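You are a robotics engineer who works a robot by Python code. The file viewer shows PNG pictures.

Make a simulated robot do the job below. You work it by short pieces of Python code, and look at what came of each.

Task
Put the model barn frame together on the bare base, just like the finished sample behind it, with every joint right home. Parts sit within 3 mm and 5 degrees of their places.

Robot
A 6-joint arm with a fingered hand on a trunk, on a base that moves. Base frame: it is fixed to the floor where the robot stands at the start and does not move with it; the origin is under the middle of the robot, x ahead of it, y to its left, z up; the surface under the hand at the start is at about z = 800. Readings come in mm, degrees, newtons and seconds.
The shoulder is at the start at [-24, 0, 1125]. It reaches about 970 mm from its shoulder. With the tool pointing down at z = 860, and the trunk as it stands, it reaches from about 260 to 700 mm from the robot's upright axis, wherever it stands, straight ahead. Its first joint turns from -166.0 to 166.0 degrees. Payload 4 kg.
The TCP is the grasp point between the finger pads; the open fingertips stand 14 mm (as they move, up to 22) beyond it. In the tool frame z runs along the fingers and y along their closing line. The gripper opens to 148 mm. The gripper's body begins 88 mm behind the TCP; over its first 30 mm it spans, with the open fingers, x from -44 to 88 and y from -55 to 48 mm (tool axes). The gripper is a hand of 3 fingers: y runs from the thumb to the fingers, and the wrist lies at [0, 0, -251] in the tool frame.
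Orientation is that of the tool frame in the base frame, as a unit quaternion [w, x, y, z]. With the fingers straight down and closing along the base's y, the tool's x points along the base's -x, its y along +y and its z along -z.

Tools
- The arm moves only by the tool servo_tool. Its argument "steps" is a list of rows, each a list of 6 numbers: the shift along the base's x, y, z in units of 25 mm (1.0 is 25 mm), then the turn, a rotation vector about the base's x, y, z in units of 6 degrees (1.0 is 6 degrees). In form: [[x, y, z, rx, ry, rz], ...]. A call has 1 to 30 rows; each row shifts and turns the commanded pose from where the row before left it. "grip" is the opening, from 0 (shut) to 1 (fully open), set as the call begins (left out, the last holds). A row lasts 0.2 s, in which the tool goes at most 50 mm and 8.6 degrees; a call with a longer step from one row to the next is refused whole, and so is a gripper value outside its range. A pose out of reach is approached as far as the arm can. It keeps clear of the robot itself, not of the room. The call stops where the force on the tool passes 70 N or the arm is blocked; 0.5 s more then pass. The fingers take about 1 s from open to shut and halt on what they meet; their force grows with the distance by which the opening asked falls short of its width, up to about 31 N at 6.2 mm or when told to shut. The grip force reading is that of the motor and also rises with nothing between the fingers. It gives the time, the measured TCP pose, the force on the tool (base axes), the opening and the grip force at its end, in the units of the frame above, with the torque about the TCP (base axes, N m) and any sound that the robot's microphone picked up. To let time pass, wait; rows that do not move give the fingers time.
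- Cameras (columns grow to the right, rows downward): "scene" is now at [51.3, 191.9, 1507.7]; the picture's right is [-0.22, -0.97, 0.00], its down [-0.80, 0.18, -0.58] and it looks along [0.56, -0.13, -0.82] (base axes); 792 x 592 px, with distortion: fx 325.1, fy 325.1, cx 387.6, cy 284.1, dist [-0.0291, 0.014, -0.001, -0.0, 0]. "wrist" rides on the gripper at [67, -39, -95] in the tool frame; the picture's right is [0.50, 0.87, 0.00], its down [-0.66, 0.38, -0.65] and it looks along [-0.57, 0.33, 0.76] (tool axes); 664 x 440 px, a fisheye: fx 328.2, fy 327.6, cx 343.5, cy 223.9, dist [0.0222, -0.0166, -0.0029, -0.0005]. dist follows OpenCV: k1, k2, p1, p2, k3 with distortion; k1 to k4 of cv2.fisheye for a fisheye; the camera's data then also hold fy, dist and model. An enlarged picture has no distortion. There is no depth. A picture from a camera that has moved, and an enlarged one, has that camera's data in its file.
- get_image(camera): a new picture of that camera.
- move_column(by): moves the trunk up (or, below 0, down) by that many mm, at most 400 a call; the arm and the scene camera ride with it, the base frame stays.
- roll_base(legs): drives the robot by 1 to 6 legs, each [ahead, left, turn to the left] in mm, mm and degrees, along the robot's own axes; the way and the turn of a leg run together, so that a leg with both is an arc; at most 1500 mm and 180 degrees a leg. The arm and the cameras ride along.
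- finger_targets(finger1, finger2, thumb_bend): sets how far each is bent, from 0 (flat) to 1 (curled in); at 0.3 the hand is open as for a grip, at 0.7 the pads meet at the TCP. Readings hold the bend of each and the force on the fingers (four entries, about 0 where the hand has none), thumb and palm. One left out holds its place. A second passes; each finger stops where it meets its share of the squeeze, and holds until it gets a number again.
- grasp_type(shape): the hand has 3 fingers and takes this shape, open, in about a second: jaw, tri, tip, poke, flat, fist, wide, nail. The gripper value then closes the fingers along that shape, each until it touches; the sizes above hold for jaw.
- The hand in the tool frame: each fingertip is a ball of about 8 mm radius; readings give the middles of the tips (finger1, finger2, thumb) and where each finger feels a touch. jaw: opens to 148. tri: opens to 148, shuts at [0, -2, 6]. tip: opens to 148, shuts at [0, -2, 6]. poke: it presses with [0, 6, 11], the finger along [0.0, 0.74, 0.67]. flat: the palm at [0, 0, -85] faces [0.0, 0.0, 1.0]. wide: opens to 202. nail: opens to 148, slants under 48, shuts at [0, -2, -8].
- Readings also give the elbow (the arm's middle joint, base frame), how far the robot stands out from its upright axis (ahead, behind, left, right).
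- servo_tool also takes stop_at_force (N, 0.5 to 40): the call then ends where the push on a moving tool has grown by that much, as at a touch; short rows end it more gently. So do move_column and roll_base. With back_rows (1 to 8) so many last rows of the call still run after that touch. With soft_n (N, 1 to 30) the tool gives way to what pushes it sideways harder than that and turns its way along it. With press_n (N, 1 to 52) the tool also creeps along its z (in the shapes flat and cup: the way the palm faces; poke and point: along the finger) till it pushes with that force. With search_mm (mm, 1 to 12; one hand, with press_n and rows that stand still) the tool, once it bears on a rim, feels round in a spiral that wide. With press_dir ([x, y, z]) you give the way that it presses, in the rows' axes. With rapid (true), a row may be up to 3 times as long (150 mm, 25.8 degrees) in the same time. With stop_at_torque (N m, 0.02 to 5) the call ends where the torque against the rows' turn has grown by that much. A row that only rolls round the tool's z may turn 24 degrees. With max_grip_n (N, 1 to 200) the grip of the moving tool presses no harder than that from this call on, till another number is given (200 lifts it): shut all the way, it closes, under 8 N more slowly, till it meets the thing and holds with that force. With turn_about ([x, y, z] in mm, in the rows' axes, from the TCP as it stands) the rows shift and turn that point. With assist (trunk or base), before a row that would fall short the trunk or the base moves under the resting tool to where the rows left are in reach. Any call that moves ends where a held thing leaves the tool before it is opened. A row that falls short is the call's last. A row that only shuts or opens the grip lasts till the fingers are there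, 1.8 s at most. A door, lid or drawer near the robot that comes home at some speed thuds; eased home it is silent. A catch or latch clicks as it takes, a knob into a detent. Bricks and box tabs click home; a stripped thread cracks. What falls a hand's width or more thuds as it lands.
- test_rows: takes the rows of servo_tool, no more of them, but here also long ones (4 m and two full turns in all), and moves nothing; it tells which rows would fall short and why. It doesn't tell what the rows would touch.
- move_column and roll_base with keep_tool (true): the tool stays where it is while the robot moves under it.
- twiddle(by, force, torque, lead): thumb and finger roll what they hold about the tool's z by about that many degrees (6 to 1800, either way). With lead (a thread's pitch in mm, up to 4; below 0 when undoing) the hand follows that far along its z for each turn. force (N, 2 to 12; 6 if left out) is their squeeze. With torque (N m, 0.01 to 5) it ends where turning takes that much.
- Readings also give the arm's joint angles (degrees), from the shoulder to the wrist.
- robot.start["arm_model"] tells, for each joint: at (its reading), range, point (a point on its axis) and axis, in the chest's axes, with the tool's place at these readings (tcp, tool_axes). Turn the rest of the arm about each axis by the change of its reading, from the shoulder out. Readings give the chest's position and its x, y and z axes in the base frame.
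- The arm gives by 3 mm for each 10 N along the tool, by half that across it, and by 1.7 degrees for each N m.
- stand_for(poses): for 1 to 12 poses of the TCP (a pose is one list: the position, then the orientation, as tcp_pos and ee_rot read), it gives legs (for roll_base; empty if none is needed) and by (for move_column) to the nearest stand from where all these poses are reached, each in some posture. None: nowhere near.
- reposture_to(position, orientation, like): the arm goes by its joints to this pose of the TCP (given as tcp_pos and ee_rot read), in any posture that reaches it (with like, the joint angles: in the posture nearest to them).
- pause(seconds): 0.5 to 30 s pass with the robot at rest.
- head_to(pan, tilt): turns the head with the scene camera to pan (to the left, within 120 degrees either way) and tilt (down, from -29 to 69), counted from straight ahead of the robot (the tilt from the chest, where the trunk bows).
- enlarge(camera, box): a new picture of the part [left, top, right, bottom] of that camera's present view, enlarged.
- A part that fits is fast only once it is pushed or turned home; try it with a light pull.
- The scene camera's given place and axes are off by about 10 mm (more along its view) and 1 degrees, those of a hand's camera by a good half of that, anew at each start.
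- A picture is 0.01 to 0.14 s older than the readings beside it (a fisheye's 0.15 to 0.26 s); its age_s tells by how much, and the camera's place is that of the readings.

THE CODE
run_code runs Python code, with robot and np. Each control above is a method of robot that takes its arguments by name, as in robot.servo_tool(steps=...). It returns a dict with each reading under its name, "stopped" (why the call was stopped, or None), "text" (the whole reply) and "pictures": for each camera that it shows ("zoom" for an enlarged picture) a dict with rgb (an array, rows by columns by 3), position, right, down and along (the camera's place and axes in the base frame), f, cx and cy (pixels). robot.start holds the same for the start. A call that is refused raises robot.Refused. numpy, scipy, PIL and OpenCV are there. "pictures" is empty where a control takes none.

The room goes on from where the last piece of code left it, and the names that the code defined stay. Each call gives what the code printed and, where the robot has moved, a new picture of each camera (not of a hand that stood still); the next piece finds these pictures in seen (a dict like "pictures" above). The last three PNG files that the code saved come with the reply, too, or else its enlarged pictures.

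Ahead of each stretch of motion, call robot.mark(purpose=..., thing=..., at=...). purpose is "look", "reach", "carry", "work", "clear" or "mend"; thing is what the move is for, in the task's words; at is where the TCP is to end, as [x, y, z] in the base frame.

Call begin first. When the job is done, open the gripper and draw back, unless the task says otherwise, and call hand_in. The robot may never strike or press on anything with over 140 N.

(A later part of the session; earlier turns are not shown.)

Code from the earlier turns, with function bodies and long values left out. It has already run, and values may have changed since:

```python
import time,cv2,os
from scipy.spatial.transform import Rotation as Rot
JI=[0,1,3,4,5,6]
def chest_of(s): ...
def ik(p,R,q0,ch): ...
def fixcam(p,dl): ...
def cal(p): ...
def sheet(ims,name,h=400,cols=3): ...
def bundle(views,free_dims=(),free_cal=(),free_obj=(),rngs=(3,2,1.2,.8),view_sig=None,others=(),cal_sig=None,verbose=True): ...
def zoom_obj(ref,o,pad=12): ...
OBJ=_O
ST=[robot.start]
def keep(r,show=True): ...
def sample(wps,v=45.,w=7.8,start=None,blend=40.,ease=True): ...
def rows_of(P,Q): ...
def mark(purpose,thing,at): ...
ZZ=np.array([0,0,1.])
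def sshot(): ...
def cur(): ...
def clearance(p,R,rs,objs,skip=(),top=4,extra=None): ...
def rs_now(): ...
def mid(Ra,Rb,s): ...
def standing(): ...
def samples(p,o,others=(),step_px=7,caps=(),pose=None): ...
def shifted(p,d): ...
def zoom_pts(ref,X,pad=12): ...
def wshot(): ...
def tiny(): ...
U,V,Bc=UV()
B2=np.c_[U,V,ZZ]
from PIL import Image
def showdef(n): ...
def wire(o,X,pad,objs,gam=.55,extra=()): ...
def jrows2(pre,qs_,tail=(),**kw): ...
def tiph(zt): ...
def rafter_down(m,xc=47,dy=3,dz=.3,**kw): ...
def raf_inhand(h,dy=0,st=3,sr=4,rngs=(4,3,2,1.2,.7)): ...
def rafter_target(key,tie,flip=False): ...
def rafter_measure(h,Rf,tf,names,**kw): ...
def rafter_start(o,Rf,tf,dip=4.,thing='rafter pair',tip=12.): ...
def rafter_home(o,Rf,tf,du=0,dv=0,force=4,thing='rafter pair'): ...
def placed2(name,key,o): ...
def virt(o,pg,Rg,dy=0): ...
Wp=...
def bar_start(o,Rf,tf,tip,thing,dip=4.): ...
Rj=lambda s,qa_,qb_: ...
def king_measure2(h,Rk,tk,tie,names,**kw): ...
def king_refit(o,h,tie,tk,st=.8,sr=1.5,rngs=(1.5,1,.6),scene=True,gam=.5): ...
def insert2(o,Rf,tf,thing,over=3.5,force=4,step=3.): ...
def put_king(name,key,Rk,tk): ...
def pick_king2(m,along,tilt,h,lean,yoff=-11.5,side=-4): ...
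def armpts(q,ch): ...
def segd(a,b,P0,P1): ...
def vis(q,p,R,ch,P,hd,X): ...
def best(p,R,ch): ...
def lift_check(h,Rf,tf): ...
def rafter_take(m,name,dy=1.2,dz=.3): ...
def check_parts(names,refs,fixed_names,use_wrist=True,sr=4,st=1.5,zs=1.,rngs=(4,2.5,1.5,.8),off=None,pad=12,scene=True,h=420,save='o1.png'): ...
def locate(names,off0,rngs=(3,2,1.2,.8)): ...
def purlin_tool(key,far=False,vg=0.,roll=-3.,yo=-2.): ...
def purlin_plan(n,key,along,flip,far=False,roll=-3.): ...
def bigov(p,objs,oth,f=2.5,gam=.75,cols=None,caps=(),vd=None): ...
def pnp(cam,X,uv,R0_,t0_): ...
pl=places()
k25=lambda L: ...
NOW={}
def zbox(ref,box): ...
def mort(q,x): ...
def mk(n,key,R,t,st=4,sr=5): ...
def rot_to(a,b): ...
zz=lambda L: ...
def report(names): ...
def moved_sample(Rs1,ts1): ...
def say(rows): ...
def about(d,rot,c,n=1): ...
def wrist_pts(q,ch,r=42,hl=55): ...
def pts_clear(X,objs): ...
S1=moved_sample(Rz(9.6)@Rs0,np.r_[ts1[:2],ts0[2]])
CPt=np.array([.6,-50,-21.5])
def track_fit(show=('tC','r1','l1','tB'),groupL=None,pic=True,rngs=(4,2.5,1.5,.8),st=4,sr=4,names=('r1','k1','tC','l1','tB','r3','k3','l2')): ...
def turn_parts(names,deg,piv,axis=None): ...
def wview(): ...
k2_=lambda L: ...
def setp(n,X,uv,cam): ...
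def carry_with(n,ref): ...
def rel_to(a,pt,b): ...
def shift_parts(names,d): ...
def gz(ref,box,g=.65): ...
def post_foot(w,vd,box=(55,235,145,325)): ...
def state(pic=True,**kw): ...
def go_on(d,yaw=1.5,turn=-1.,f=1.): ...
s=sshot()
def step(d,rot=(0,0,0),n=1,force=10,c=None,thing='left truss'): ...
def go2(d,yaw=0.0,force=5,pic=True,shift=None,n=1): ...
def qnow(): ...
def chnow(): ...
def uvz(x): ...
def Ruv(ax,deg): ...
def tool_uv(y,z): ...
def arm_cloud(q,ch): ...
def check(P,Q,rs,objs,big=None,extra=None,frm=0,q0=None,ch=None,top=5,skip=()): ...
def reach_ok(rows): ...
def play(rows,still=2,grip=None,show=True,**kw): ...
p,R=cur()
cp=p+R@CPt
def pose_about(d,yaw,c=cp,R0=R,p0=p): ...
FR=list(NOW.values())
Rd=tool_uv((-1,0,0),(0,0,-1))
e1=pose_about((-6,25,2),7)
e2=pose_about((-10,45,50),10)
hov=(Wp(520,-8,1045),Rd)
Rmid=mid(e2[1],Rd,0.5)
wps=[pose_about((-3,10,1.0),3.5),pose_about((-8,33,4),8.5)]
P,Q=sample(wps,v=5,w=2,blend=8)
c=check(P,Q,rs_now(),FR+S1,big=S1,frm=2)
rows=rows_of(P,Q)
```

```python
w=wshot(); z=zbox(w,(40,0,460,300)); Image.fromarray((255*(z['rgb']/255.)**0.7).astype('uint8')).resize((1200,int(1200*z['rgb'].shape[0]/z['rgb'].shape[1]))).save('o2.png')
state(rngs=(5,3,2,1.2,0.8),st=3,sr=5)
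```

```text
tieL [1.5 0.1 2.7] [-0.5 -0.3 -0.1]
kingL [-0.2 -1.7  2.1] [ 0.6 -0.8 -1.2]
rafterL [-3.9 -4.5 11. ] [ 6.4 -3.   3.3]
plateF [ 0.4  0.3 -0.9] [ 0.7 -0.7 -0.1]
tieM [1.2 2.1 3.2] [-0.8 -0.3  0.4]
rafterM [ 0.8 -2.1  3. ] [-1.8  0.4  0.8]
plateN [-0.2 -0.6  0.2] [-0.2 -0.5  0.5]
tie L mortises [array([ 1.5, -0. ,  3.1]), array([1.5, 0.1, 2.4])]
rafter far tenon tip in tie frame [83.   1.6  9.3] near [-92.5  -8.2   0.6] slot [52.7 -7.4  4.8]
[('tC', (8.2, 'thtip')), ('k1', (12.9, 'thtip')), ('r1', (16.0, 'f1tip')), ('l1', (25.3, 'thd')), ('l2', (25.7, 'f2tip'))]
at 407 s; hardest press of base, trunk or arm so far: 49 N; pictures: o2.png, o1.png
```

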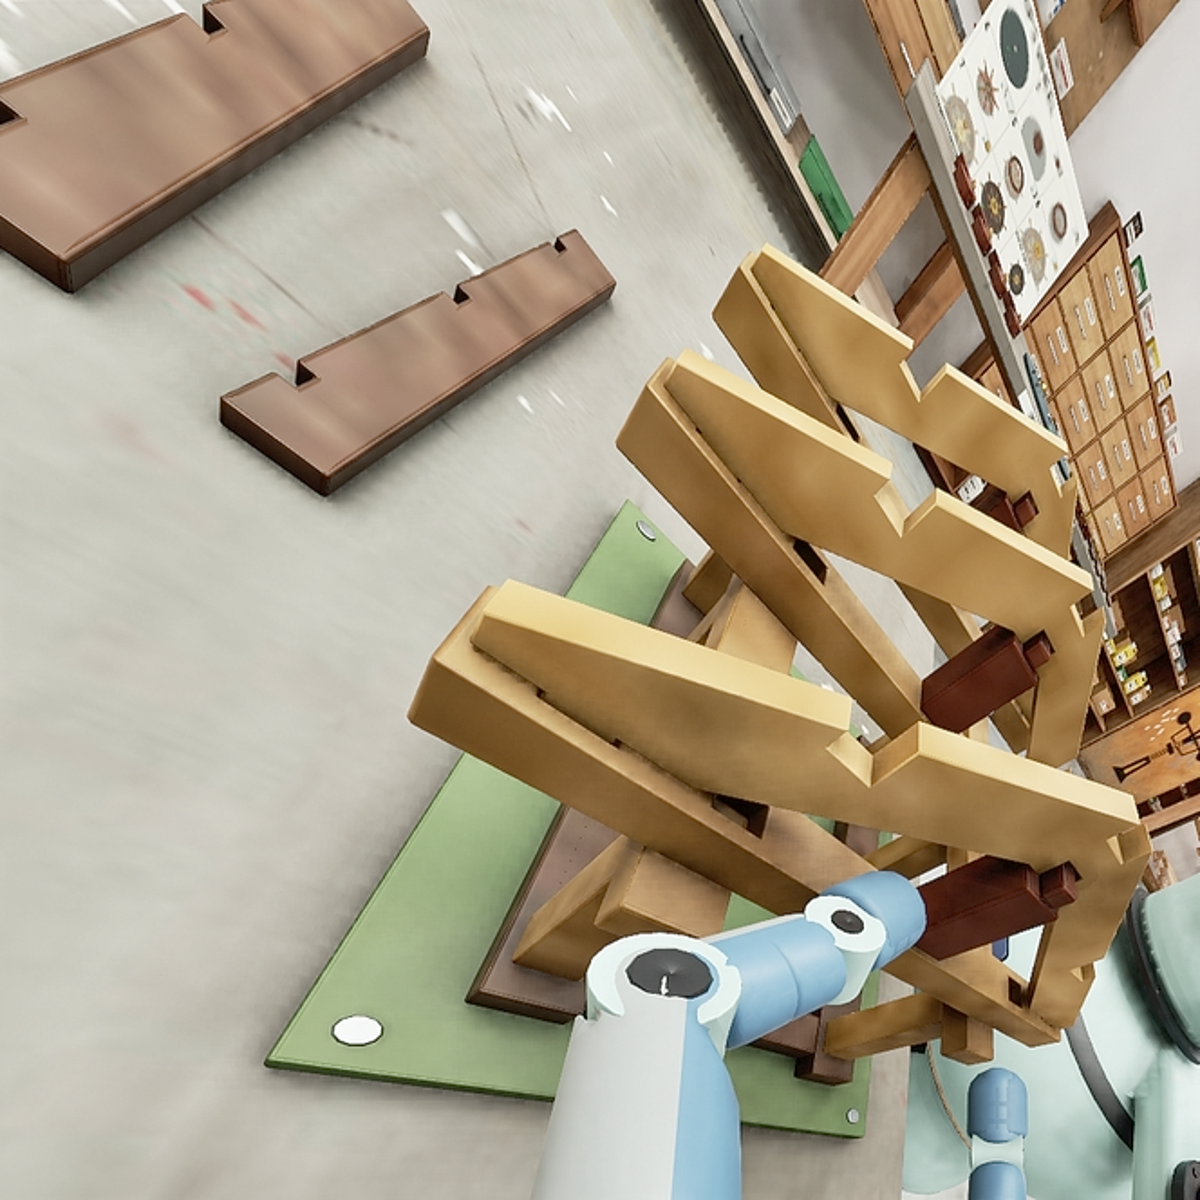

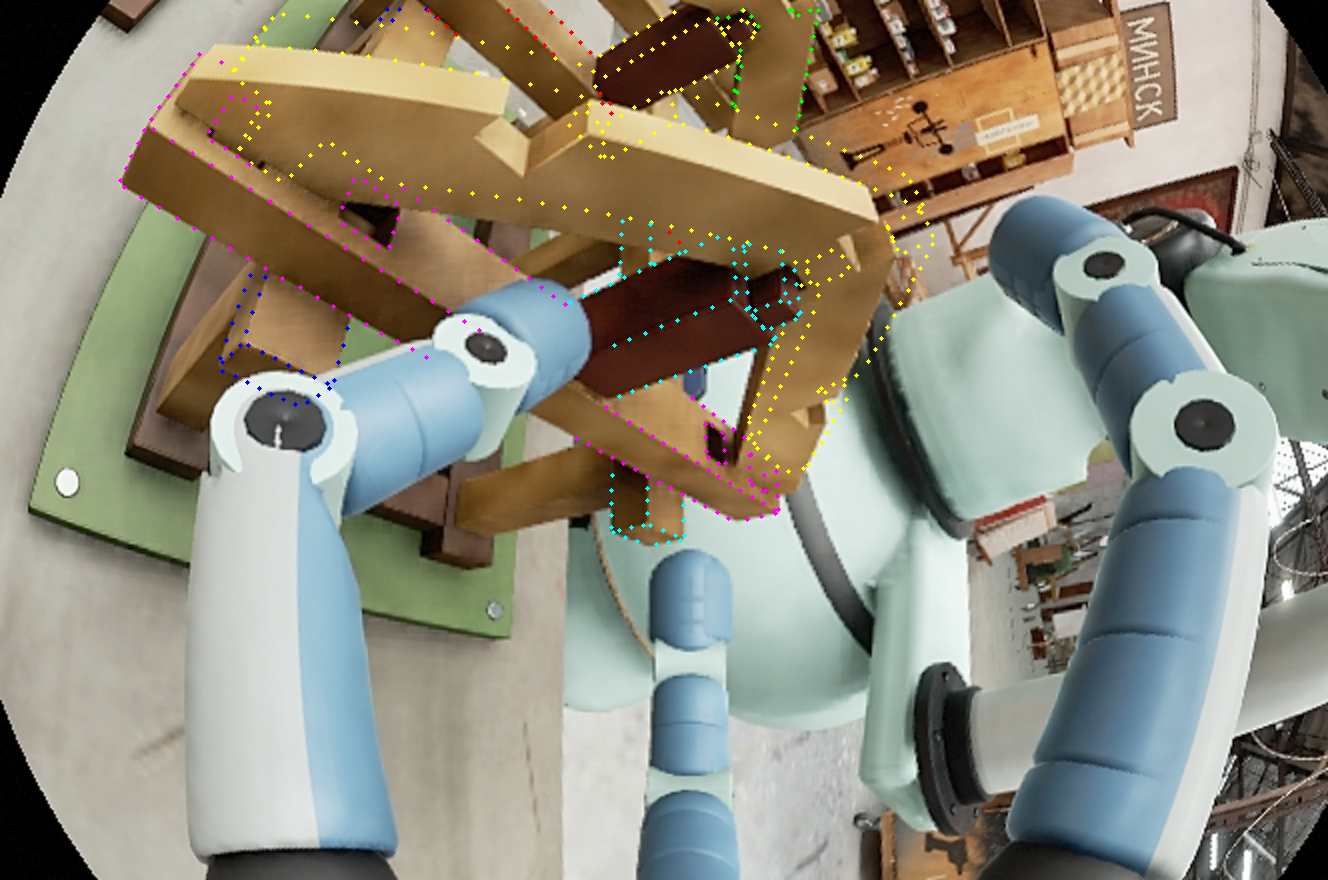

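```python
for k,o in NOW.items():
    o['R']=OBJ[k]['R'].copy(); o['t']=OBJ[k]['t'].copy()
for k in ('r1','k1','tC','r3','k3','tB'): NOW[k]['t']=NOW[k]['t']+np.array([0,0,1.5])
state(rngs=(5,3,2,1.2,0.8),st=3,sr=4)
for k in NOW: print(k, uvz(OBJ[k]['t']-pl[OBJ[k]['key']]['t']) if 'key' in OBJ[k] else None, end='; ')
```

```text
tieL [1.1 0.2 2.6] [-0.6 -0.5 -0.1]
kingL [-0.7 -1.7  1.9] [ 0.6 -0.8 -1.1]
rafterL [ 1.9 -0.7  3.7] [   0.3    3.4 -179.1]
plateF [ 0.1 -0.1  0.9] [-0.3  0.4 -0. ]
tieM [0.9 1.3 2.7] [-0.9 -0.5  0.7]
rafterM [ 0.5 -1.6  2.8] [-1.6  0.2  0.6]
plateN [-0.1 -0.4  0.4] [-0.3 -0.6  0.5]
tie L mortises [array([1.2, 0. , 3.1]), array([1.2, 0.1, 2. ])]
rafter far tenon tip in tie frame [-87.2  -1.8  -1.8] near [88.8  1.  -2.7] slot [45.7 -0.1 -3.1]
[('tC', (8.2, 'thtip')), ('r1', (12.5, 'thtip')), ('k1', (12.9, 'thtip')), ('l2', (25.2, 'f2tip')), ('l1', (25.6, 'thd'))]
r1 [ 0.4 -0.2  0.2]; k1 [-0.2  0.4  0.4]; tC [-0.6  0.  -0.2]; r3 [0.7 0.2 0.2]; k3 [0.3 0.1 0. ]; tB [0.3 0.1 0.2]; l1 [0.1 0.  0.3]; l2 [0.4 0.5 0.1]; pB [ 0.2  0.2 -0. ]; pE [0.5 0.2 0. ]; pF [-0.   0.3  0. ]; pC [0.  0.3 0. ]; pD [0.4 0.1 0. ]; r2 [-0.4 -0.2  0.2]; k2 [0.3 0.1 0.5]; tA [ 0.3 -0.1  0.3]; pA [ 0.6 -0.1  0. ];
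at 407 s; hardest press of base, trunk or arm so far: 49 N; pictures: o1.png
```

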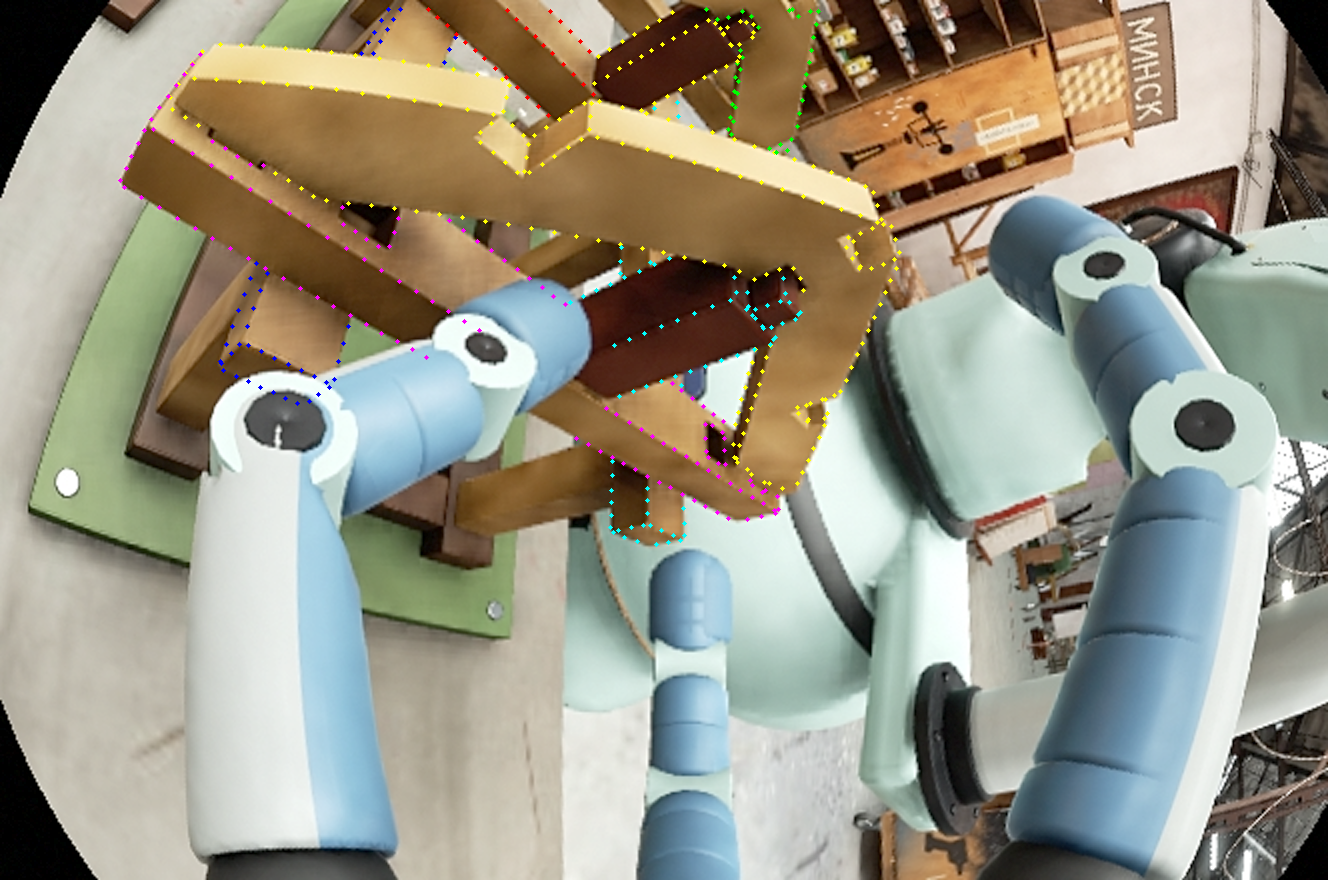

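```python
w=wshot()
ims=[]
for box in [(50,110,140,200),(215,215,345,295),(50,20,160,110),(330,190,410,270),(350,110,450,200),(280,0,400,70)]:
    z=zbox(w,box); a=(255*(z['rgb']/255.)**0.6).astype('uint8'); ims.append(Image.fromarray(a))
sheet(ims,'o1.png',h=520,cols=3)
s=sshot()
z=zoom_pts(s,np.array([Wp(300,-290,800),Wp(510,-20,800),Wp(300,-20,1030),Wp(510,-290,1030),Wp(510,-20,1030),Wp(300,-290,1030)]),6)
Image.fromarray(z['rgb']).resize((1400,int(1400*z['rgb'].shape[0]/z['rgb'].shape[1])),Image.LANCZOS).save('o2.png')
```

```text
Traceback (most recent call last):
  File "code230", line 5, in <module>
    sheet(ims,'o1.png',h=520,cols=3)
    ~~~~~^^^^^^^^^^^^^^^^^^^^^^^^^^^
AttributeError: 'Image' object has no attribute 'shape'. Did you mean: 'save'?
at 407 s; hardest press of base, trunk or arm so far: 49 N; pictures: 1802_zoom.png, 1803_zoom.png, 1804_zoom.png
```

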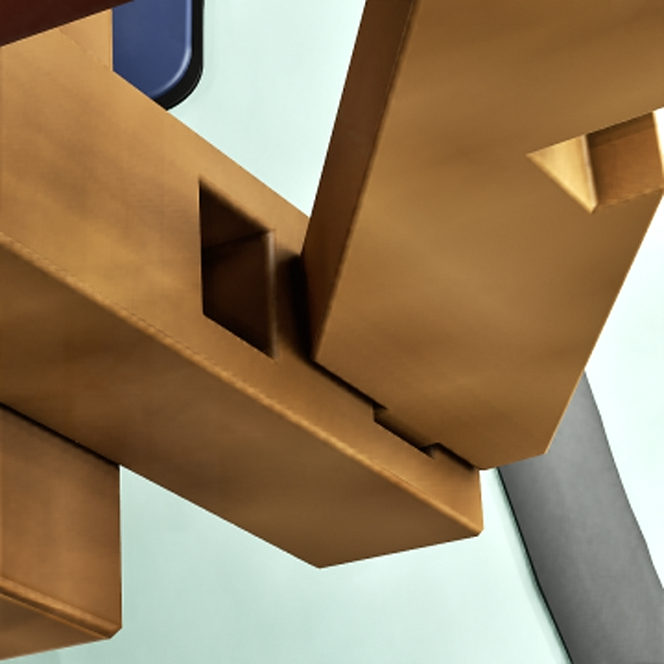

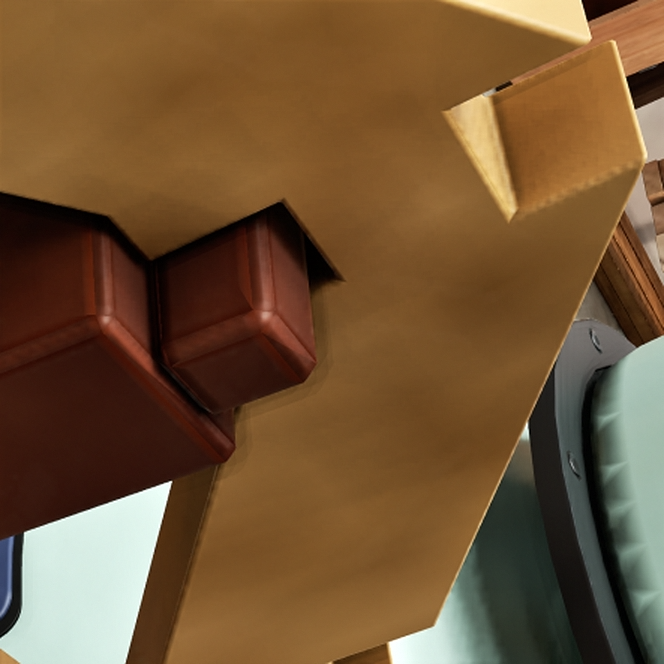

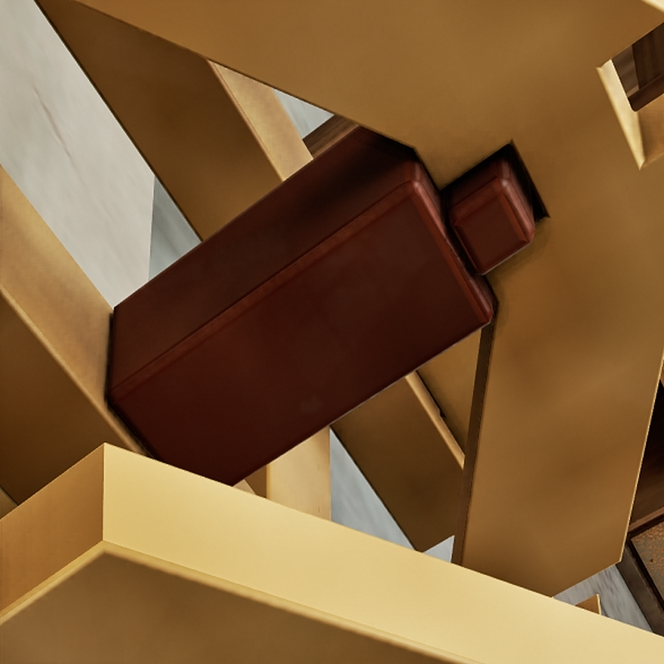

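```python
sheet([np.array(i) for i in ims[:3]],'o1.png',h=660,cols=3)
s=sshot()
z=zoom_pts(s,np.array([Wp(300,-290,800),Wp(510,-20,800),Wp(300,-20,1030),Wp(510,-290,1030),Wp(510,-20,1030),Wp(300,-290,1030)]),6)
Image.fromarray(z['rgb']).resize((1400,int(1400*z['rgb'].shape[0]/z['rgb'].shape[1])),Image.LANCZOS).save('o2.png')
```

```text
at 407 s; hardest press of base, trunk or arm so far: 49 N; pictures: o1.png, o2.png
```

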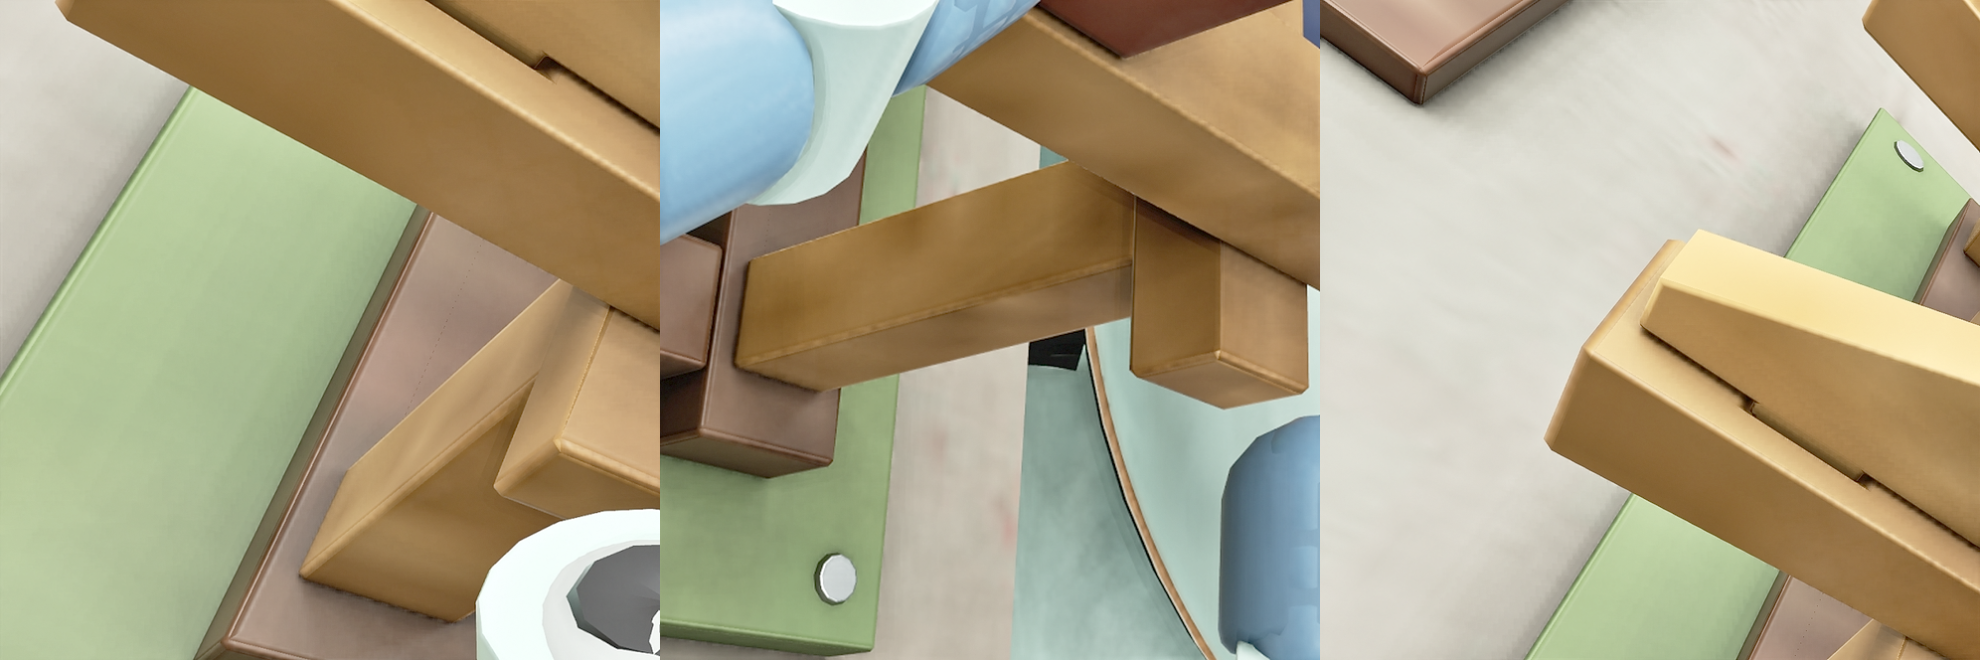

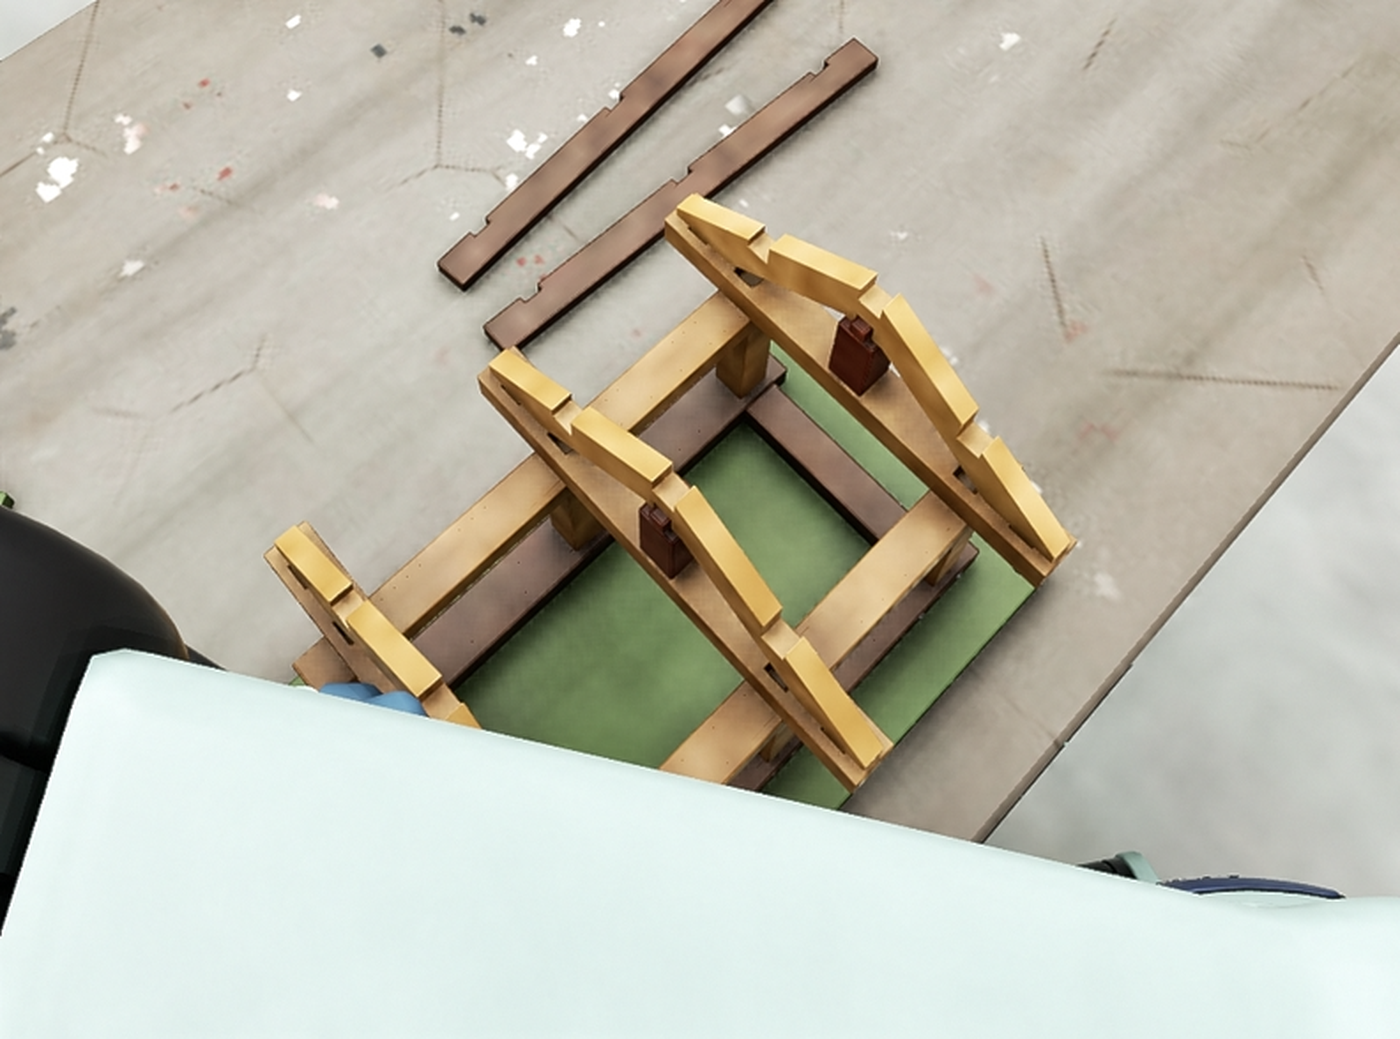

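```python
import dis,io
def brief_dis(f):
    out=[]
    for ins in dis.get_instructions(f):
        if ins.opname in('RESUME','PUSH_NULL','COPY_FREE_VARS','MAKE_CELL','NOP','CACHE','NOT_TAKEN','TO_BOOL'): continue
        op=ins.opname.replace('LOAD_','').replace('_BORROW','')
        a=ins.argrepr.replace(' + NULL|self','').replace(' + NULL','').replace('NULL + ','')
        if op in('FAST','GLOBAL','CONST','DEREF','SMALL_INT','FAST_FAST'): out.append(a or str(ins.arg))
        elif op=='ATTR': out.append('.'+a)
        elif op.startswith('STORE'): out.append('=>'+a+';')
        elif op.startswith('CALL'): out.append('()%s'%(ins.arg if ins.arg is not None else ''))
        else: out.append('<%s %s>'%(op.lower()[:12],a if a else (ins.arg if ins.arg is not None else '')))
    print(f.__name__,':',' '.join(out)[:5200]); print()
brief_dis(wview); brief_dis(check_parts); brief_dis(locate)
```

```text
wview : shifted wshot ()0 OFFM 0 <binary_subsc > ()2 =>w; bundle w OBJ 'base' <binary_subsc > <build_list 1> <build_tuple 2> <build_list 1> (3, 2, 1.2) (3, 0.6) list NOW .values ()0 ()1 OBJ 'base' <binary_subsc > <build_list 1> <binary_op +> False ('rngs', 'view_sig', 'others', 'verbose') ()5 =>r, r; 'VD' <binary_subsc > w 'vid' <binary_subsc > <binary_subsc > =>vd, w; vd fixcam cal w ()1 vd ()2 <build_tuple 3> <return_value >

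check_parts : places ()0 =>pl; <build_list 0> =>vs, fixed_names; <get_iter > <fast_and_cle k> <swap 2> <build_list 0> <swap 2> <get_iter > <for_iter to L2> =>k; OBJ k <binary_subsc > <list_append 2> <jump_backwar to L1> <end_for > <pop_top > =>fx; =>k; <build_list 0> =>fo; names <get_iter > <for_iter to L4> =>k; dict OBJ k <binary_subsc > ()1 =>o; o 'R' <binary_subsc > .copy ()0 o 't' <binary_subsc > .copy ()0 np .array st, st zs <build_list 3> ()1 np .full 3 sr ()2 <build_tuple 4> o 'prior' =>; <build_list 0> (0, 0, 0) <list_extend 1> o 'c' =>; fo .append o ()1 <pop_top > <jump_backwar to L3> <end_for > <pop_top > fo OBJ 'base' <binary_subsc > <build_list 1> <binary_op +> standing ()0 <get_iter > <fast_and_cle k> <swap 2> <build_list 0> <swap 2> <get_iter > <for_iter to L7> =>k, k; names <contains_op 1> <pop_jump_if_ to L6> <jump_backwar to L5> OBJ k <binary_subsc > <list_append 2> <jump_backwar to L5> <end_for > <pop_top > <swap 2> =>k; <binary_op +> =>oth; <build_list 0> =>R_; scene <pop_jump_if_ to L8> R_ .append sshot ()0 ()1 <pop_top > use_wrist <pop_jump_if_ to L11> R_ .append shifted wshot ()0 off <pop_jump_if_ to L9> np .zeros 3 ()1 <jump_forward to L10> off ()2 ()1 <pop_top > <build_list 0> =>base_vs; R_ <get_iter > <for_iter to L22> =>ref; ref 'cam' <binary_subsc > 'scene' <compare_op bool(==)> <pop_jump_if_ to L13> zoom_obj ref OBJ 'base' <binary_subsc > 10 ()3 <jump_forward to L14> ref =>z; z <pop_jump_if_ to L15> base_vs .append z fx OBJ 'base' <binary_subsc > <build_list 1> <binary_op +> <build_tuple 2> ()1 <pop_top > fo <get_iter > <for_iter to L21> =>o; ref 'cam' <binary_subsc > 'scene' <compare_op bool(==)> <pop_jump_if_ to L17> zoom_obj ref o pad ()3 <jump_forward to L19> zoom_pts ref refs <copy 1> <pop_jump_if_ to L18> <pop_top > o 't' <binary_subsc >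 <build_list 1> 60 ()3 =>z; z <pop_jump_if_ to L20> <jump_backwar to L16> vs .append z o <build_list 1> fx <binary_op +> <build_tuple 2> ()1 <pop_top > <jump_backwar to L16> <end_for > <pop_top > <jump_backwar to L12> <end_for > <pop_top > bundle base_vs (4, 2.5, 1.5) (3, 0.5) oth False ('rngs', 'view_sig', 'others', 'verbose') ()5 =>r; bundle base_vs vs <binary_op +> fo rngs (3, 0.5) oth False r 'VD' <binary_subsc > ('free_obj', 'rngs', 'view_sig', 'others', 'verbose', 'VD0') ()7 =>r; <build_list 0> =>ims; fo <get_iter > <for_iter to L26> =>o; pl o 'key' <binary_subsc > <binary_subsc > =>q; min <build_list 0> (0, 0, 0) <list_extend 1> <build_list 0> (0, 180, 0) <list_extend 1> <build_list 0> (180, 0, 0) <list_extend 1> <build_list 0> (0, 0, 180) <list_extend 1> <build_tuple 4> <get_iter > <fast_and_cle x> <swap 2> <build_list 0> <swap 2> <get_iter > <for_iter to L25> =>x; q 'R' <binary_subsc > rv x ()1 <binary_op @> <list_append 2> <jump_backwar to L24> <end_for > <pop_top > <swap 2> =>x; o <build_tuple 1> <code object <lambda> at 0x7f1d3f321200, file "code178", line 18> <make_functio > <set_function closure> ('key',) ()2 =>Rq; print o 'key' <binary_subsc > 'off' o 't' <binary_subsc > q 't' <binary_subsc > <binary_op -> B2 <binary_op @> .round 1 ()1 'turn' np .degrees Rot .from_matrix o 'R' <binary_subsc > Rq .T <binary_op @> ()1 .as_rotvec ()0 ()1 B2 <binary_op @> .round 1 ()1 ()5 <pop_top > <jump_backwar to L23> <end_for > <pop_top > vs <get_iter > <for_iter to L34> <unpack_seque 2> =>z; =>ob; fixcam cal z ()1 r 'VD' <binary_subsc > z 'vid' <binary_subsc > <binary_subsc > ()2 =>q; np .ascontiguousarray z 'rgb' <binary_subsc > ()1 .copy ()0 =>im; ob 0 <binary_subsc > (0, 255, 255) <build_tuple 2> <build_list 1> fx <get_iter > <fast_and_cle f> <swap 2> <build_list 0> <swap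 2> <get_iter > <for_iter to L29> =>f; f (255, 255, 0) <build_tuple 2> <list_append 2> <jump_backwar to L28> <end_for > <pop_top > <swap 2> =>f; <binary_op +> <get_iter > <for_iter to L33> <unpack_seque 2> =>b; =>col; samples q b oth 7 z 'caps' <binary_subsc > ('step_px', 'caps') ()5 2 <binary_subsc > <get_iter > <for_iter to L32> =>u; cv2 .circle im int round u 0 <binary_subsc > 8 <binary_op *> ()1 ()1 int round u 1 <binary_subsc > 8 <binary_op *> ()1 ()1 <build_tuple 2> 10 col -1 cv2 .LINE_AA 3 ()7 <pop_top > <jump_backwar to L31> <end_for > <pop_top > <jump_backwar to L30> <end_for > <pop_top > ims .append im ()1 <pop_top > <jump_backwar to L27> <end_for > <pop_top > save <pop_jump_if_ to L35> sheet ims save, h 3 ('h', 'cols') ()4 <pop_top > fo <return_value > <swap 2> <pop_top > <swap 2> =>k; <reraise 0> <swap 2> <pop_top > <swap 2> =>k; <reraise 0> <swap 2> <pop_top > <swap 2> =>x; <reraise 0> <swap 2> <pop_top > <swap 2> =>f; <reraise 0>

locate : wshot ()0 =>w0; camtool w0 ()1 <unpack_seque 2> =>p0, R; shifted w0, off0 ()2 =>w, p0; off0 <binary_op +> =>p, names; <get_iter > <fast_and_cle k> <swap 2> <build_list 0> <swap 2> <get_iter > <for_iter to L2> =>k; OBJ k <binary_subsc > <list_append 2> <jump_backwar to L1> <end_for > <pop_top > <swap 2> =>k; OBJ 'base' <binary_subsc > <build_list 1> <binary_op +> =>fx; standing ()0 <get_iter > <fast_and_cle k> <swap 2> <build_list 0> <swap 2> <get_iter > <for_iter to L4> =>k; OBJ k <binary_subsc > <list_append 2> <jump_backwar to L3> <end_for > <pop_top > <swap 2> =>k; OBJ 'base' <binary_subsc > <build_list 1> <binary_op +> =>oth; w, fx <build_tuple 2> <build_list 1> =>vs; zoom_pts w, p R <build_list 0> (0, 0, 15) <list_extend 1> <binary_op @> <binary_op +> <build_list 1> 60 ()3 =>z; z <pop_jump_if_ to L5> vs .append z, fx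 <build_tuple 2> ()1 <pop_top > bundle vs, rngs (3, 0.6) oth False ('rngs', 'view_sig', 'others', 'verbose') ()5 =>r; fixcam cal w ()1 r 'VD' <binary_subsc > w 'vid' <binary_subsc > <binary_subsc > ()2 =>wc; camR wc ()1 .T camR cal w ()1 ()1 <binary_op @> =>Rw, wc; 'position' <binary_subsc > Rw, p cal w ()1 'position' <binary_subsc > <binary_op -> <binary_op @> <binary_op +> =>pw; pw Rw, R <binary_op @> pw p0 <binary_op -> <build_tuple 3> <return_value > <swap 2> <pop_top > <swap 2> =>k; <reraise 0> <swap 2> <pop_top > <swap 2> =>k; <reraise 0>
at 407 s; hardest press of base, trunk or arm so far: 49 N; pictures: none, as the robot has not moved
```

```python
def apexes(fo):
    out={}
    for o in fo:
        if o['kind']=='rafter':
            q=pl[o['key']]
            pts=[(0,68,0),(55,33,0),(-55,33,0),(88,0,0),(-88,0,0)]
            X=np.array([o['t']+o['R']@np.array(x,float) for x in pts])
            if (X[1]-X[2])@U<0: X=X[[0,2,1,4,3]]
            X0=np.array([q['t']+U*x[0]+ZZ*x[1] for x in pts])
            d=(X-X0)@B2; out[o['key']]=d
            print(o['key'],'apex',d[0].round(1),'far notch',d[1].round(1),'near notch',d[2].round(1),'far foot',d[3].round(1),'near foot',d[4].round(1))
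    return out
fo=check_parts(['r3','r2','tB','tA','l1','l2'],None,[],use_wrist=False,sr=2,st=1.5,zs=1.0,rngs=(3,2,1.2,0.8),h=500)
_=apexes(fo)
```

```text
rafterM off [ 0.2 -0.8  0.8] turn [-0.  -0.2 -0.3]
rafterR off [-0.6 -0.2  1. ] turn [-0.2 -0.1 -0.4]
tieM off [ 0.1 -0.7  0.2] turn [ 0.2 -1.  -0.1]
tieR off [-0.9 -0.   0.5] turn [-0.2 -1.3  0.1]
plateF off [ 0.1 -0.1 -0.1] turn [-1.  -0.1 -0.7]
plateN off [ 0.4 -0.3  0. ] turn [-0.2  0.2 -0.3]
rafterM apex [-0.  -0.8  0.8] far notch [ 0.1 -1.   1. ] near notch [ 0.1 -0.5  0.6] far foot [ 0.2 -1.2  1.1] near foot [ 0.2 -0.4  0.5]
rafterR apex [-0.7 -0.   1. ] far notch [-0.7 -0.6  1.1] near notch [-0.7  0.3  0.9] far foot [-0.6 -0.9  1.1] near foot [-0.6  0.4  0.8]
at 407 s; hardest press of base, trunk or arm so far: 49 N; pictures: none, as the robot has not moved
```

```python
Rv_=tool_uv((0,1,0),(0,0,-1))
p,R=cur()
TH=np.array(ST[0]['fingertips'][2],float); print(TH)
apx=NOW['r1']['t']+NOW['r1']['R']@np.array([0,72.0,0]); print('apex',uvz(apx))
tip=Wp(403,-35,1011+6.3+20)
ph=tip-Rv_@TH
wps=[(p+B2@np.array([0,14,45.]),Ruv((0,0,1),1)@R),(Wp(410,15,1062),mid(R,Rv_,0.45)),(ph+np.array([0,0,12.]),mid(R,Rv_,0.93)),(ph,Rv_)]
P,Q=sample(wps,v=35,w=7.4,blend=20)
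FR=list(NOW.values())
c=check(P,Q,rs_now(),FR+S1,big=S1,frm=1)
rows=rows_of(P,Q); ok=reach_ok(rows)
```

```text
[  0.3 -29.2   6. ]
apex [ 404.6  -35.3 1014.3]
n 21 ikerr 0.00 q end [-60.  -4. 132.  -9.  48. -55.] min [ -74.   -4.   94.  -28.   48. -128.] max [-60.  53. 132.  -6. 112. -55.] maxstep 5.9
 hand [('r1', (8.5, 'thtip', 1)), ('k1', (17.1, 'thtip', 1)), ('tC', (22.9, 'thtip', 1)), ('l2', (38.3, 'f2tip', 1)), ('pA', (38.6, 'thd', 1))]
 arm [('SpurlinN', (45.1, 1)), ('SpurlinC', (87.4, 4))]
 test_rows: would fall short: row 16, 17, 18, 19, 20 (row 16: the arm would meet the robot's body; short by 3.0 mm and 7.0 degrees; another posture of the arm reaches the last pose; with assist the robot looks for a place from which the rows are in reach)
fingertips at the last pose, as now bent (base frame): [[319.0, 128.0, 1035.0], [423.0, 151.0, 1035.0], [394.0, 83.0, 1036.0]]
at 407 s; hardest press of base, trunk or arm so far: 49 N; pictures: scene, wrist
```

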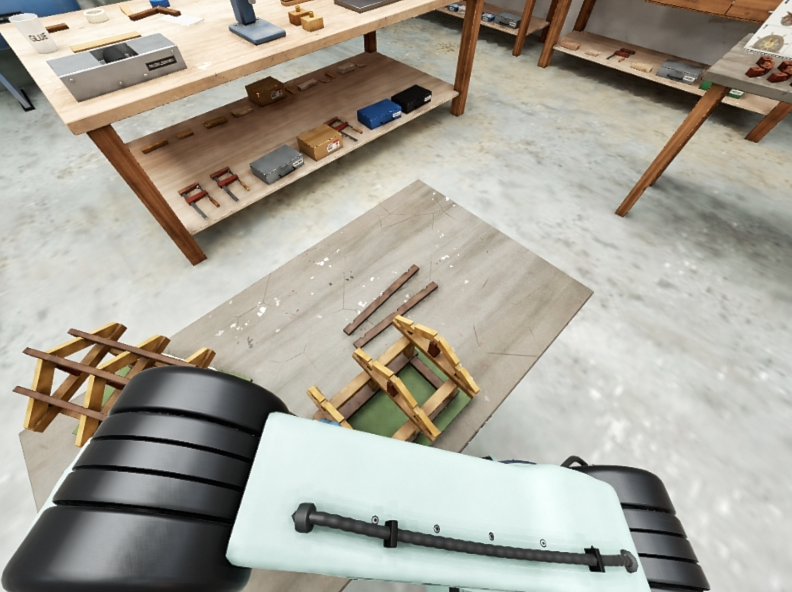

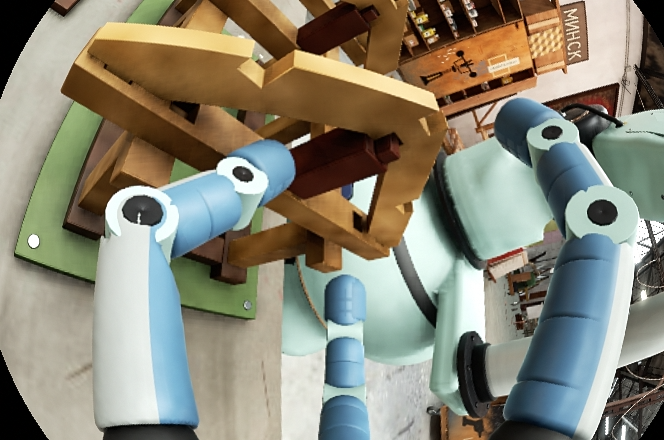

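```python
for tl,yw in ((22,0),(30,0)):
    Rv_=tool_uv((0,1,0),(-np.sin(np.radians(tl)),0,-np.cos(np.radians(tl))))
    ph=tip-Rv_@TH
    wps=[(p+B2@np.array([2,18,45.]),Ruv((0,0,1),1)@R),(Wp(425,15,1060),mid(R,Rv_,0.45)),(ph+np.array([0,0,12.]),mid(R,Rv_,0.93)),(ph,Rv_)]
    P,Q=sample(wps,v=30,w=7.4,blend=20)
    c=check(P,Q,rs_now(),FR+S1,big=S1,frm=1)
    rows=rows_of(P,Q); ok=reach_ok(rows)
    if ok: break
tiny()
```

```text
n 19 ikerr 0.00 q end [-53.   9. 118.   3.  68. -68.] min [ -74.    9.   90.  -28.   68. -128.] max [-53.  53. 118.   3. 113. -68.] maxstep 5.4
 hand [('r1', (9.0, 'thtip', 1)), ('k1', (17.7, 'thtip', 1)), ('tC', (20.9, 'thtip', 1)), ('pA', (36.8, 'thd', 1)), ('l2', (37.0, 'f2tip', 1))]
 arm [('SpurlinN', (43.7, 1)), ('SpurlinC', (77.0, 4))]
 test_rows: every row is in reach
fingertips at the last pose, as now be
at 407 s; hardest press of base, trunk or arm so far: 49 N; pictures: scene, wrist, o1.png
```

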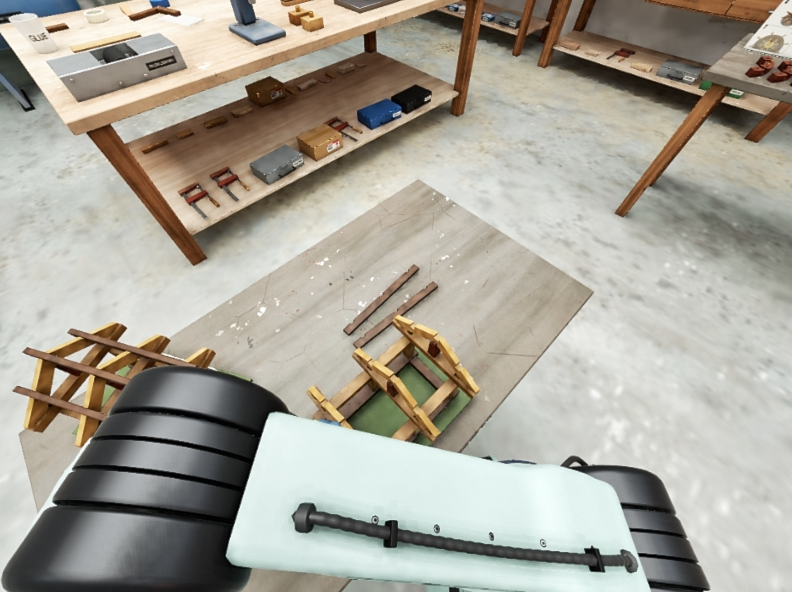

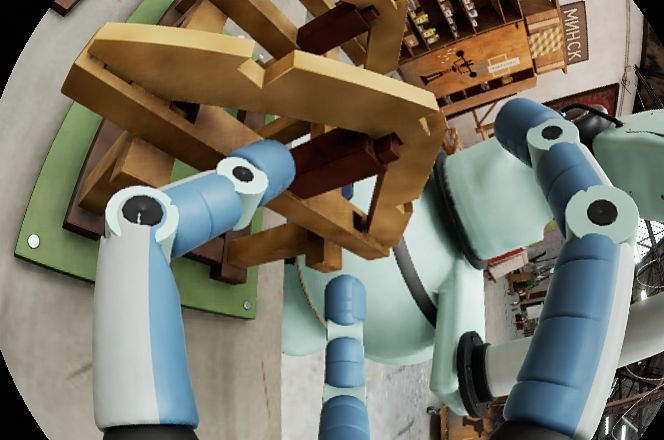

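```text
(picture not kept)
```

```python
wps=[(p+B2@np.array([1,14,16.]),Ruv((0,0,1),1)@R),(p+B2@np.array([4,22,55.]),mid(R,Rv_,0.08)),(Wp(425,15,1062),mid(R,Rv_,0.45)),(ph+np.array([0,0,12.]),mid(R,Rv_,0.93)),(ph,Rv_)]
P,Q=sample(wps,v=25,w=7.4,blend=15)
c=check(P,Q,rs_now(),FR+S1,big=S1,frm=1)
rows=rows_of(P,Q)
if reach_ok(rows) and c['hand']>8 and c['arm']>15:
    mark('mend','left rafter pair',ph)
    r=play(rows,still=3)
tiny()
```

```text
n 19 ikerr 0.00 q end [-53.   9. 118.   3.  68. -68.] min [ -74.    9.   90.  -28.   68. -127.] max [-53.  53. 118.   3. 114. -68.] maxstep 5.3
 hand [('r1', (12.0, 'thtip', 1)), ('tC', (18.1, 'thtip', 1)), ('k1', (18.9, 'thtip', 1)), ('l1', (34.5, 'thd', 1)), ('pA', (35.0, 'thd', 1))]
 arm [('SpurlinN', (44.3, 1)), ('SpurlinC', (77.8, 4))]
 test_rows: every row is in reach
fingertips at the last pose, as now be
  at [ 402.7   -6.7 1041.8] F [ 0.1 -0.  -0.1] ff [0.0, 0.0, 0.1, 0.0, 0.1, 0.1] q [-53.   9. 118.   3.  68. -68.]
at 412 s; hardest press of base, trunk or arm so far: 49 N; pictures: scene, wrist, o1.png
```

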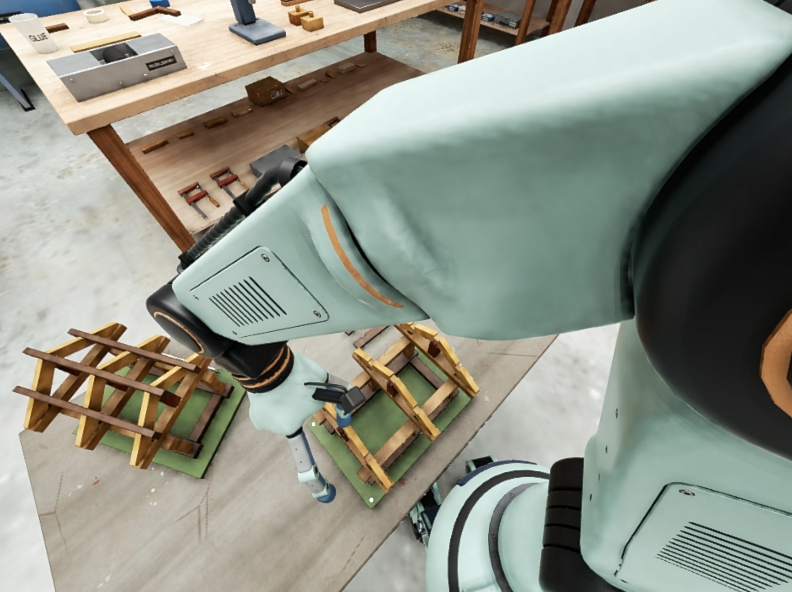

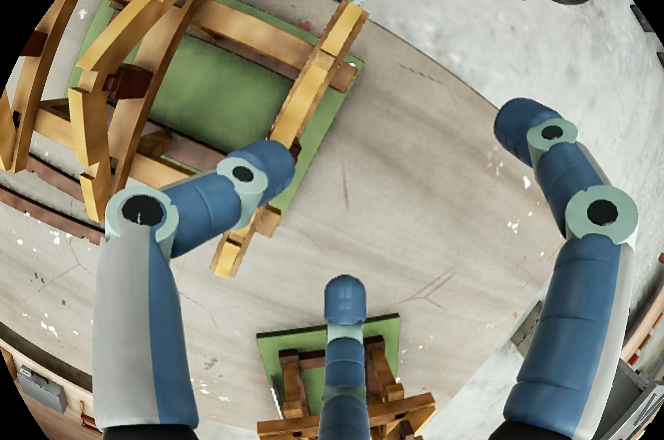

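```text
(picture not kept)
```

```python
pw,Rw,off=locate(['tC','tB','l1','l2'],np.zeros(3)); print('off',uvz(off),'tcp',uvz(pw))
def rafters(off,names=('r1','r3','r2'),scene=True,wrist=True,pic=True,start=None,st=1.5,sr=3,extra=('tC','tB','tA'),rngs=(4,2.5,1.5,0.8)):
    fo=[]
    for k in tuple(names)+tuple(extra):
        o=dict(OBJ[k]); o['R']=o['R'].copy(); o['t']=o['t'].copy()
        o['prior']=(o['R'].copy(),o['t'].copy(),np.array([st,st,0.6]),np.full(3,float(sr if k in names else 1.0))); o['c']=[0,0,0]
        if start and k in start: o['R']=start[k]['R'].copy(); o['t']=start[k]['t'].copy()
        fo.append(o)
    fx=[OBJ[k] for k in standing() if k not in tuple(names)+tuple(extra)]
    oth=fo+fx+[OBJ['base']]
    vs=[]; bv=[]
    if scene:
        s=sshot()
        z=zoom_obj(s,OBJ['base'],30)
        if z is not None: bv.append((z,[OBJ['base']]+[OBJ[k] for k in ('l1','l2')]))
        for o in fo[:len(names)]:
            z=zoom_obj(s,o,10)
            if z is not None: vs.append((z,fo+[OBJ[k] for k in ('l1','l2')]))
    if wrist:
        w=shifted(wshot(),off); bv.append((w,[OBJ['base']]+[OBJ[k] for k in ('l1','l2')])); vs.append((w,fo))
        p_,R_=cur()
        z=zoom_pts(w,[OBJ[names[0]]['t']+ZZ*40+U*x for x in (-90,90)],25)
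        if z is not None: vs.append((z,fo))
    r=bundle(bv,rngs=(4,2.5,1.5),view_sig=(3,0.5),others=oth,verbose=False)
    r=bundle(bv+vs,free_obj=fo,rngs=rngs,view_sig=(3,0.5),others=oth,verbose=False,VD0=r['VD'])
    d=apexes(fo)
    for o in fo[len(names):]: print(o['key'],uvz(o['t']-pl[o['key']]['t']),end=' ')
    print()
    if pic:
        ims=[]
        for z,ob in vs:
            q=fixcam(cal(z),r['VD'][z['vid']]); im=np.ascontiguousarray(z['rgb']).copy()
            for b in fo:
                for u in samples(q,b,oth,step_px=7,caps=z['caps'])[2]:
                    cv2.circle(im,(int(round(u[0]*8)),int(round(u[1]*8))),9,(0,255,255) if b['kind']=='rafter' else (255,0,255),-1,cv2.LINE_AA,3)
            ims.append(im)
        sheet(ims,'o1.png',h=500,cols=3)
    return {o['name']:o for o in fo},d
F1,d=rafters(off,start={'r1':NOW['r1']} if False else None)
```

```text
off [ 1.2  2.1 -1.2] tcp [ 403.9   -4.6 1040.6]
rafterL apex [ 0.1 -4.6  1.1] far notch [ 0.2 -2.9  1.4] near notch [ 0.2 -2.4  0.9] far foot [ 0.4 -1.1  1.5] near foot [ 0.4 -0.4  0.9]
rafterM apex [-0.1 -0.6  1.1] far notch [ 0.1 -0.7  1.3] near notch [ 0.1 -0.8  0.8] far foot [ 0.2 -0.7  1.5] near foot [ 0.2 -0.9  0.6]
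rafterR apex [-0.2 -0.2  1. ] far notch [-0.1 -0.5  1. ] near notch [-0.1 -0.2  0.9] far foot [-0.1 -0.7  1.1] near foot [-0.1 -0.2  0.9]
tieL [-0.3 -0.6  0.4] tieM [ 0.3 -0.8 -0.1] tieR [-0.  -0.2  0.6]
at 412 s; hardest press of base, trunk or arm so far: 49 N; pictures: none, as the robot has not moved
```

```python
TH=np.array(ST[0]['fingertips'][2],float)
p,R=cur()
tipw=pw+Rw@TH; print('tip',uvz(tipw))
ax=F1['r1']['t']+F1['r1']['R']@np.array([0,72.08,0]); print('apex',uvz(ax))
d=(ax+ZZ*6.3-tipw)@B2; print('d',d.round(1))
def rows_uv(*ds):
    return [list(B2@np.array(x,float)/25)+[0,0,0] for x in ds]
rows=rows_uv((d[0]/2,d[1]/2,-6),(d[0]/2,d[1]/2,-5),*[(0,0,(d[2]+11-3.5)/5)]*5)
if reach_ok(rows):
    mark('mend','left rafter pair',p+B2@d)
    r=play(rows,stop_at_force=3)
    print(r.get('touch'))
    print('moved',uvz(cur()[0]-p))
tiny()
```

```text
tip [ 401.6  -33.8 1035.4]
apex [ 403.1  -36.6 1011.8]
d [  1.5  -2.8 -17.3]
 test_rows: every row is in reach
fingertips at the last pose, as now be
  STOPPED stopped in row 6: the force on the tool changed by as much as was asked; the commanded pose now lies on the row's line, as far along as the tool got
  at [ 404.    -9.6 1025.5] F [-0.8  0.7  0.3] ff [0.0, 0.0, 0.0, 0.1, 0.8, 0.1] q [-52.  11. 119.   2.  66. -69.]
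[None, None, [1.2, -31.8, 14.7]]
moved [  1.3  -2.9 -16.3]
at 413 s; hardest press of base, trunk or arm so far: 49 N; pictures: scene, wrist, o1.png
```

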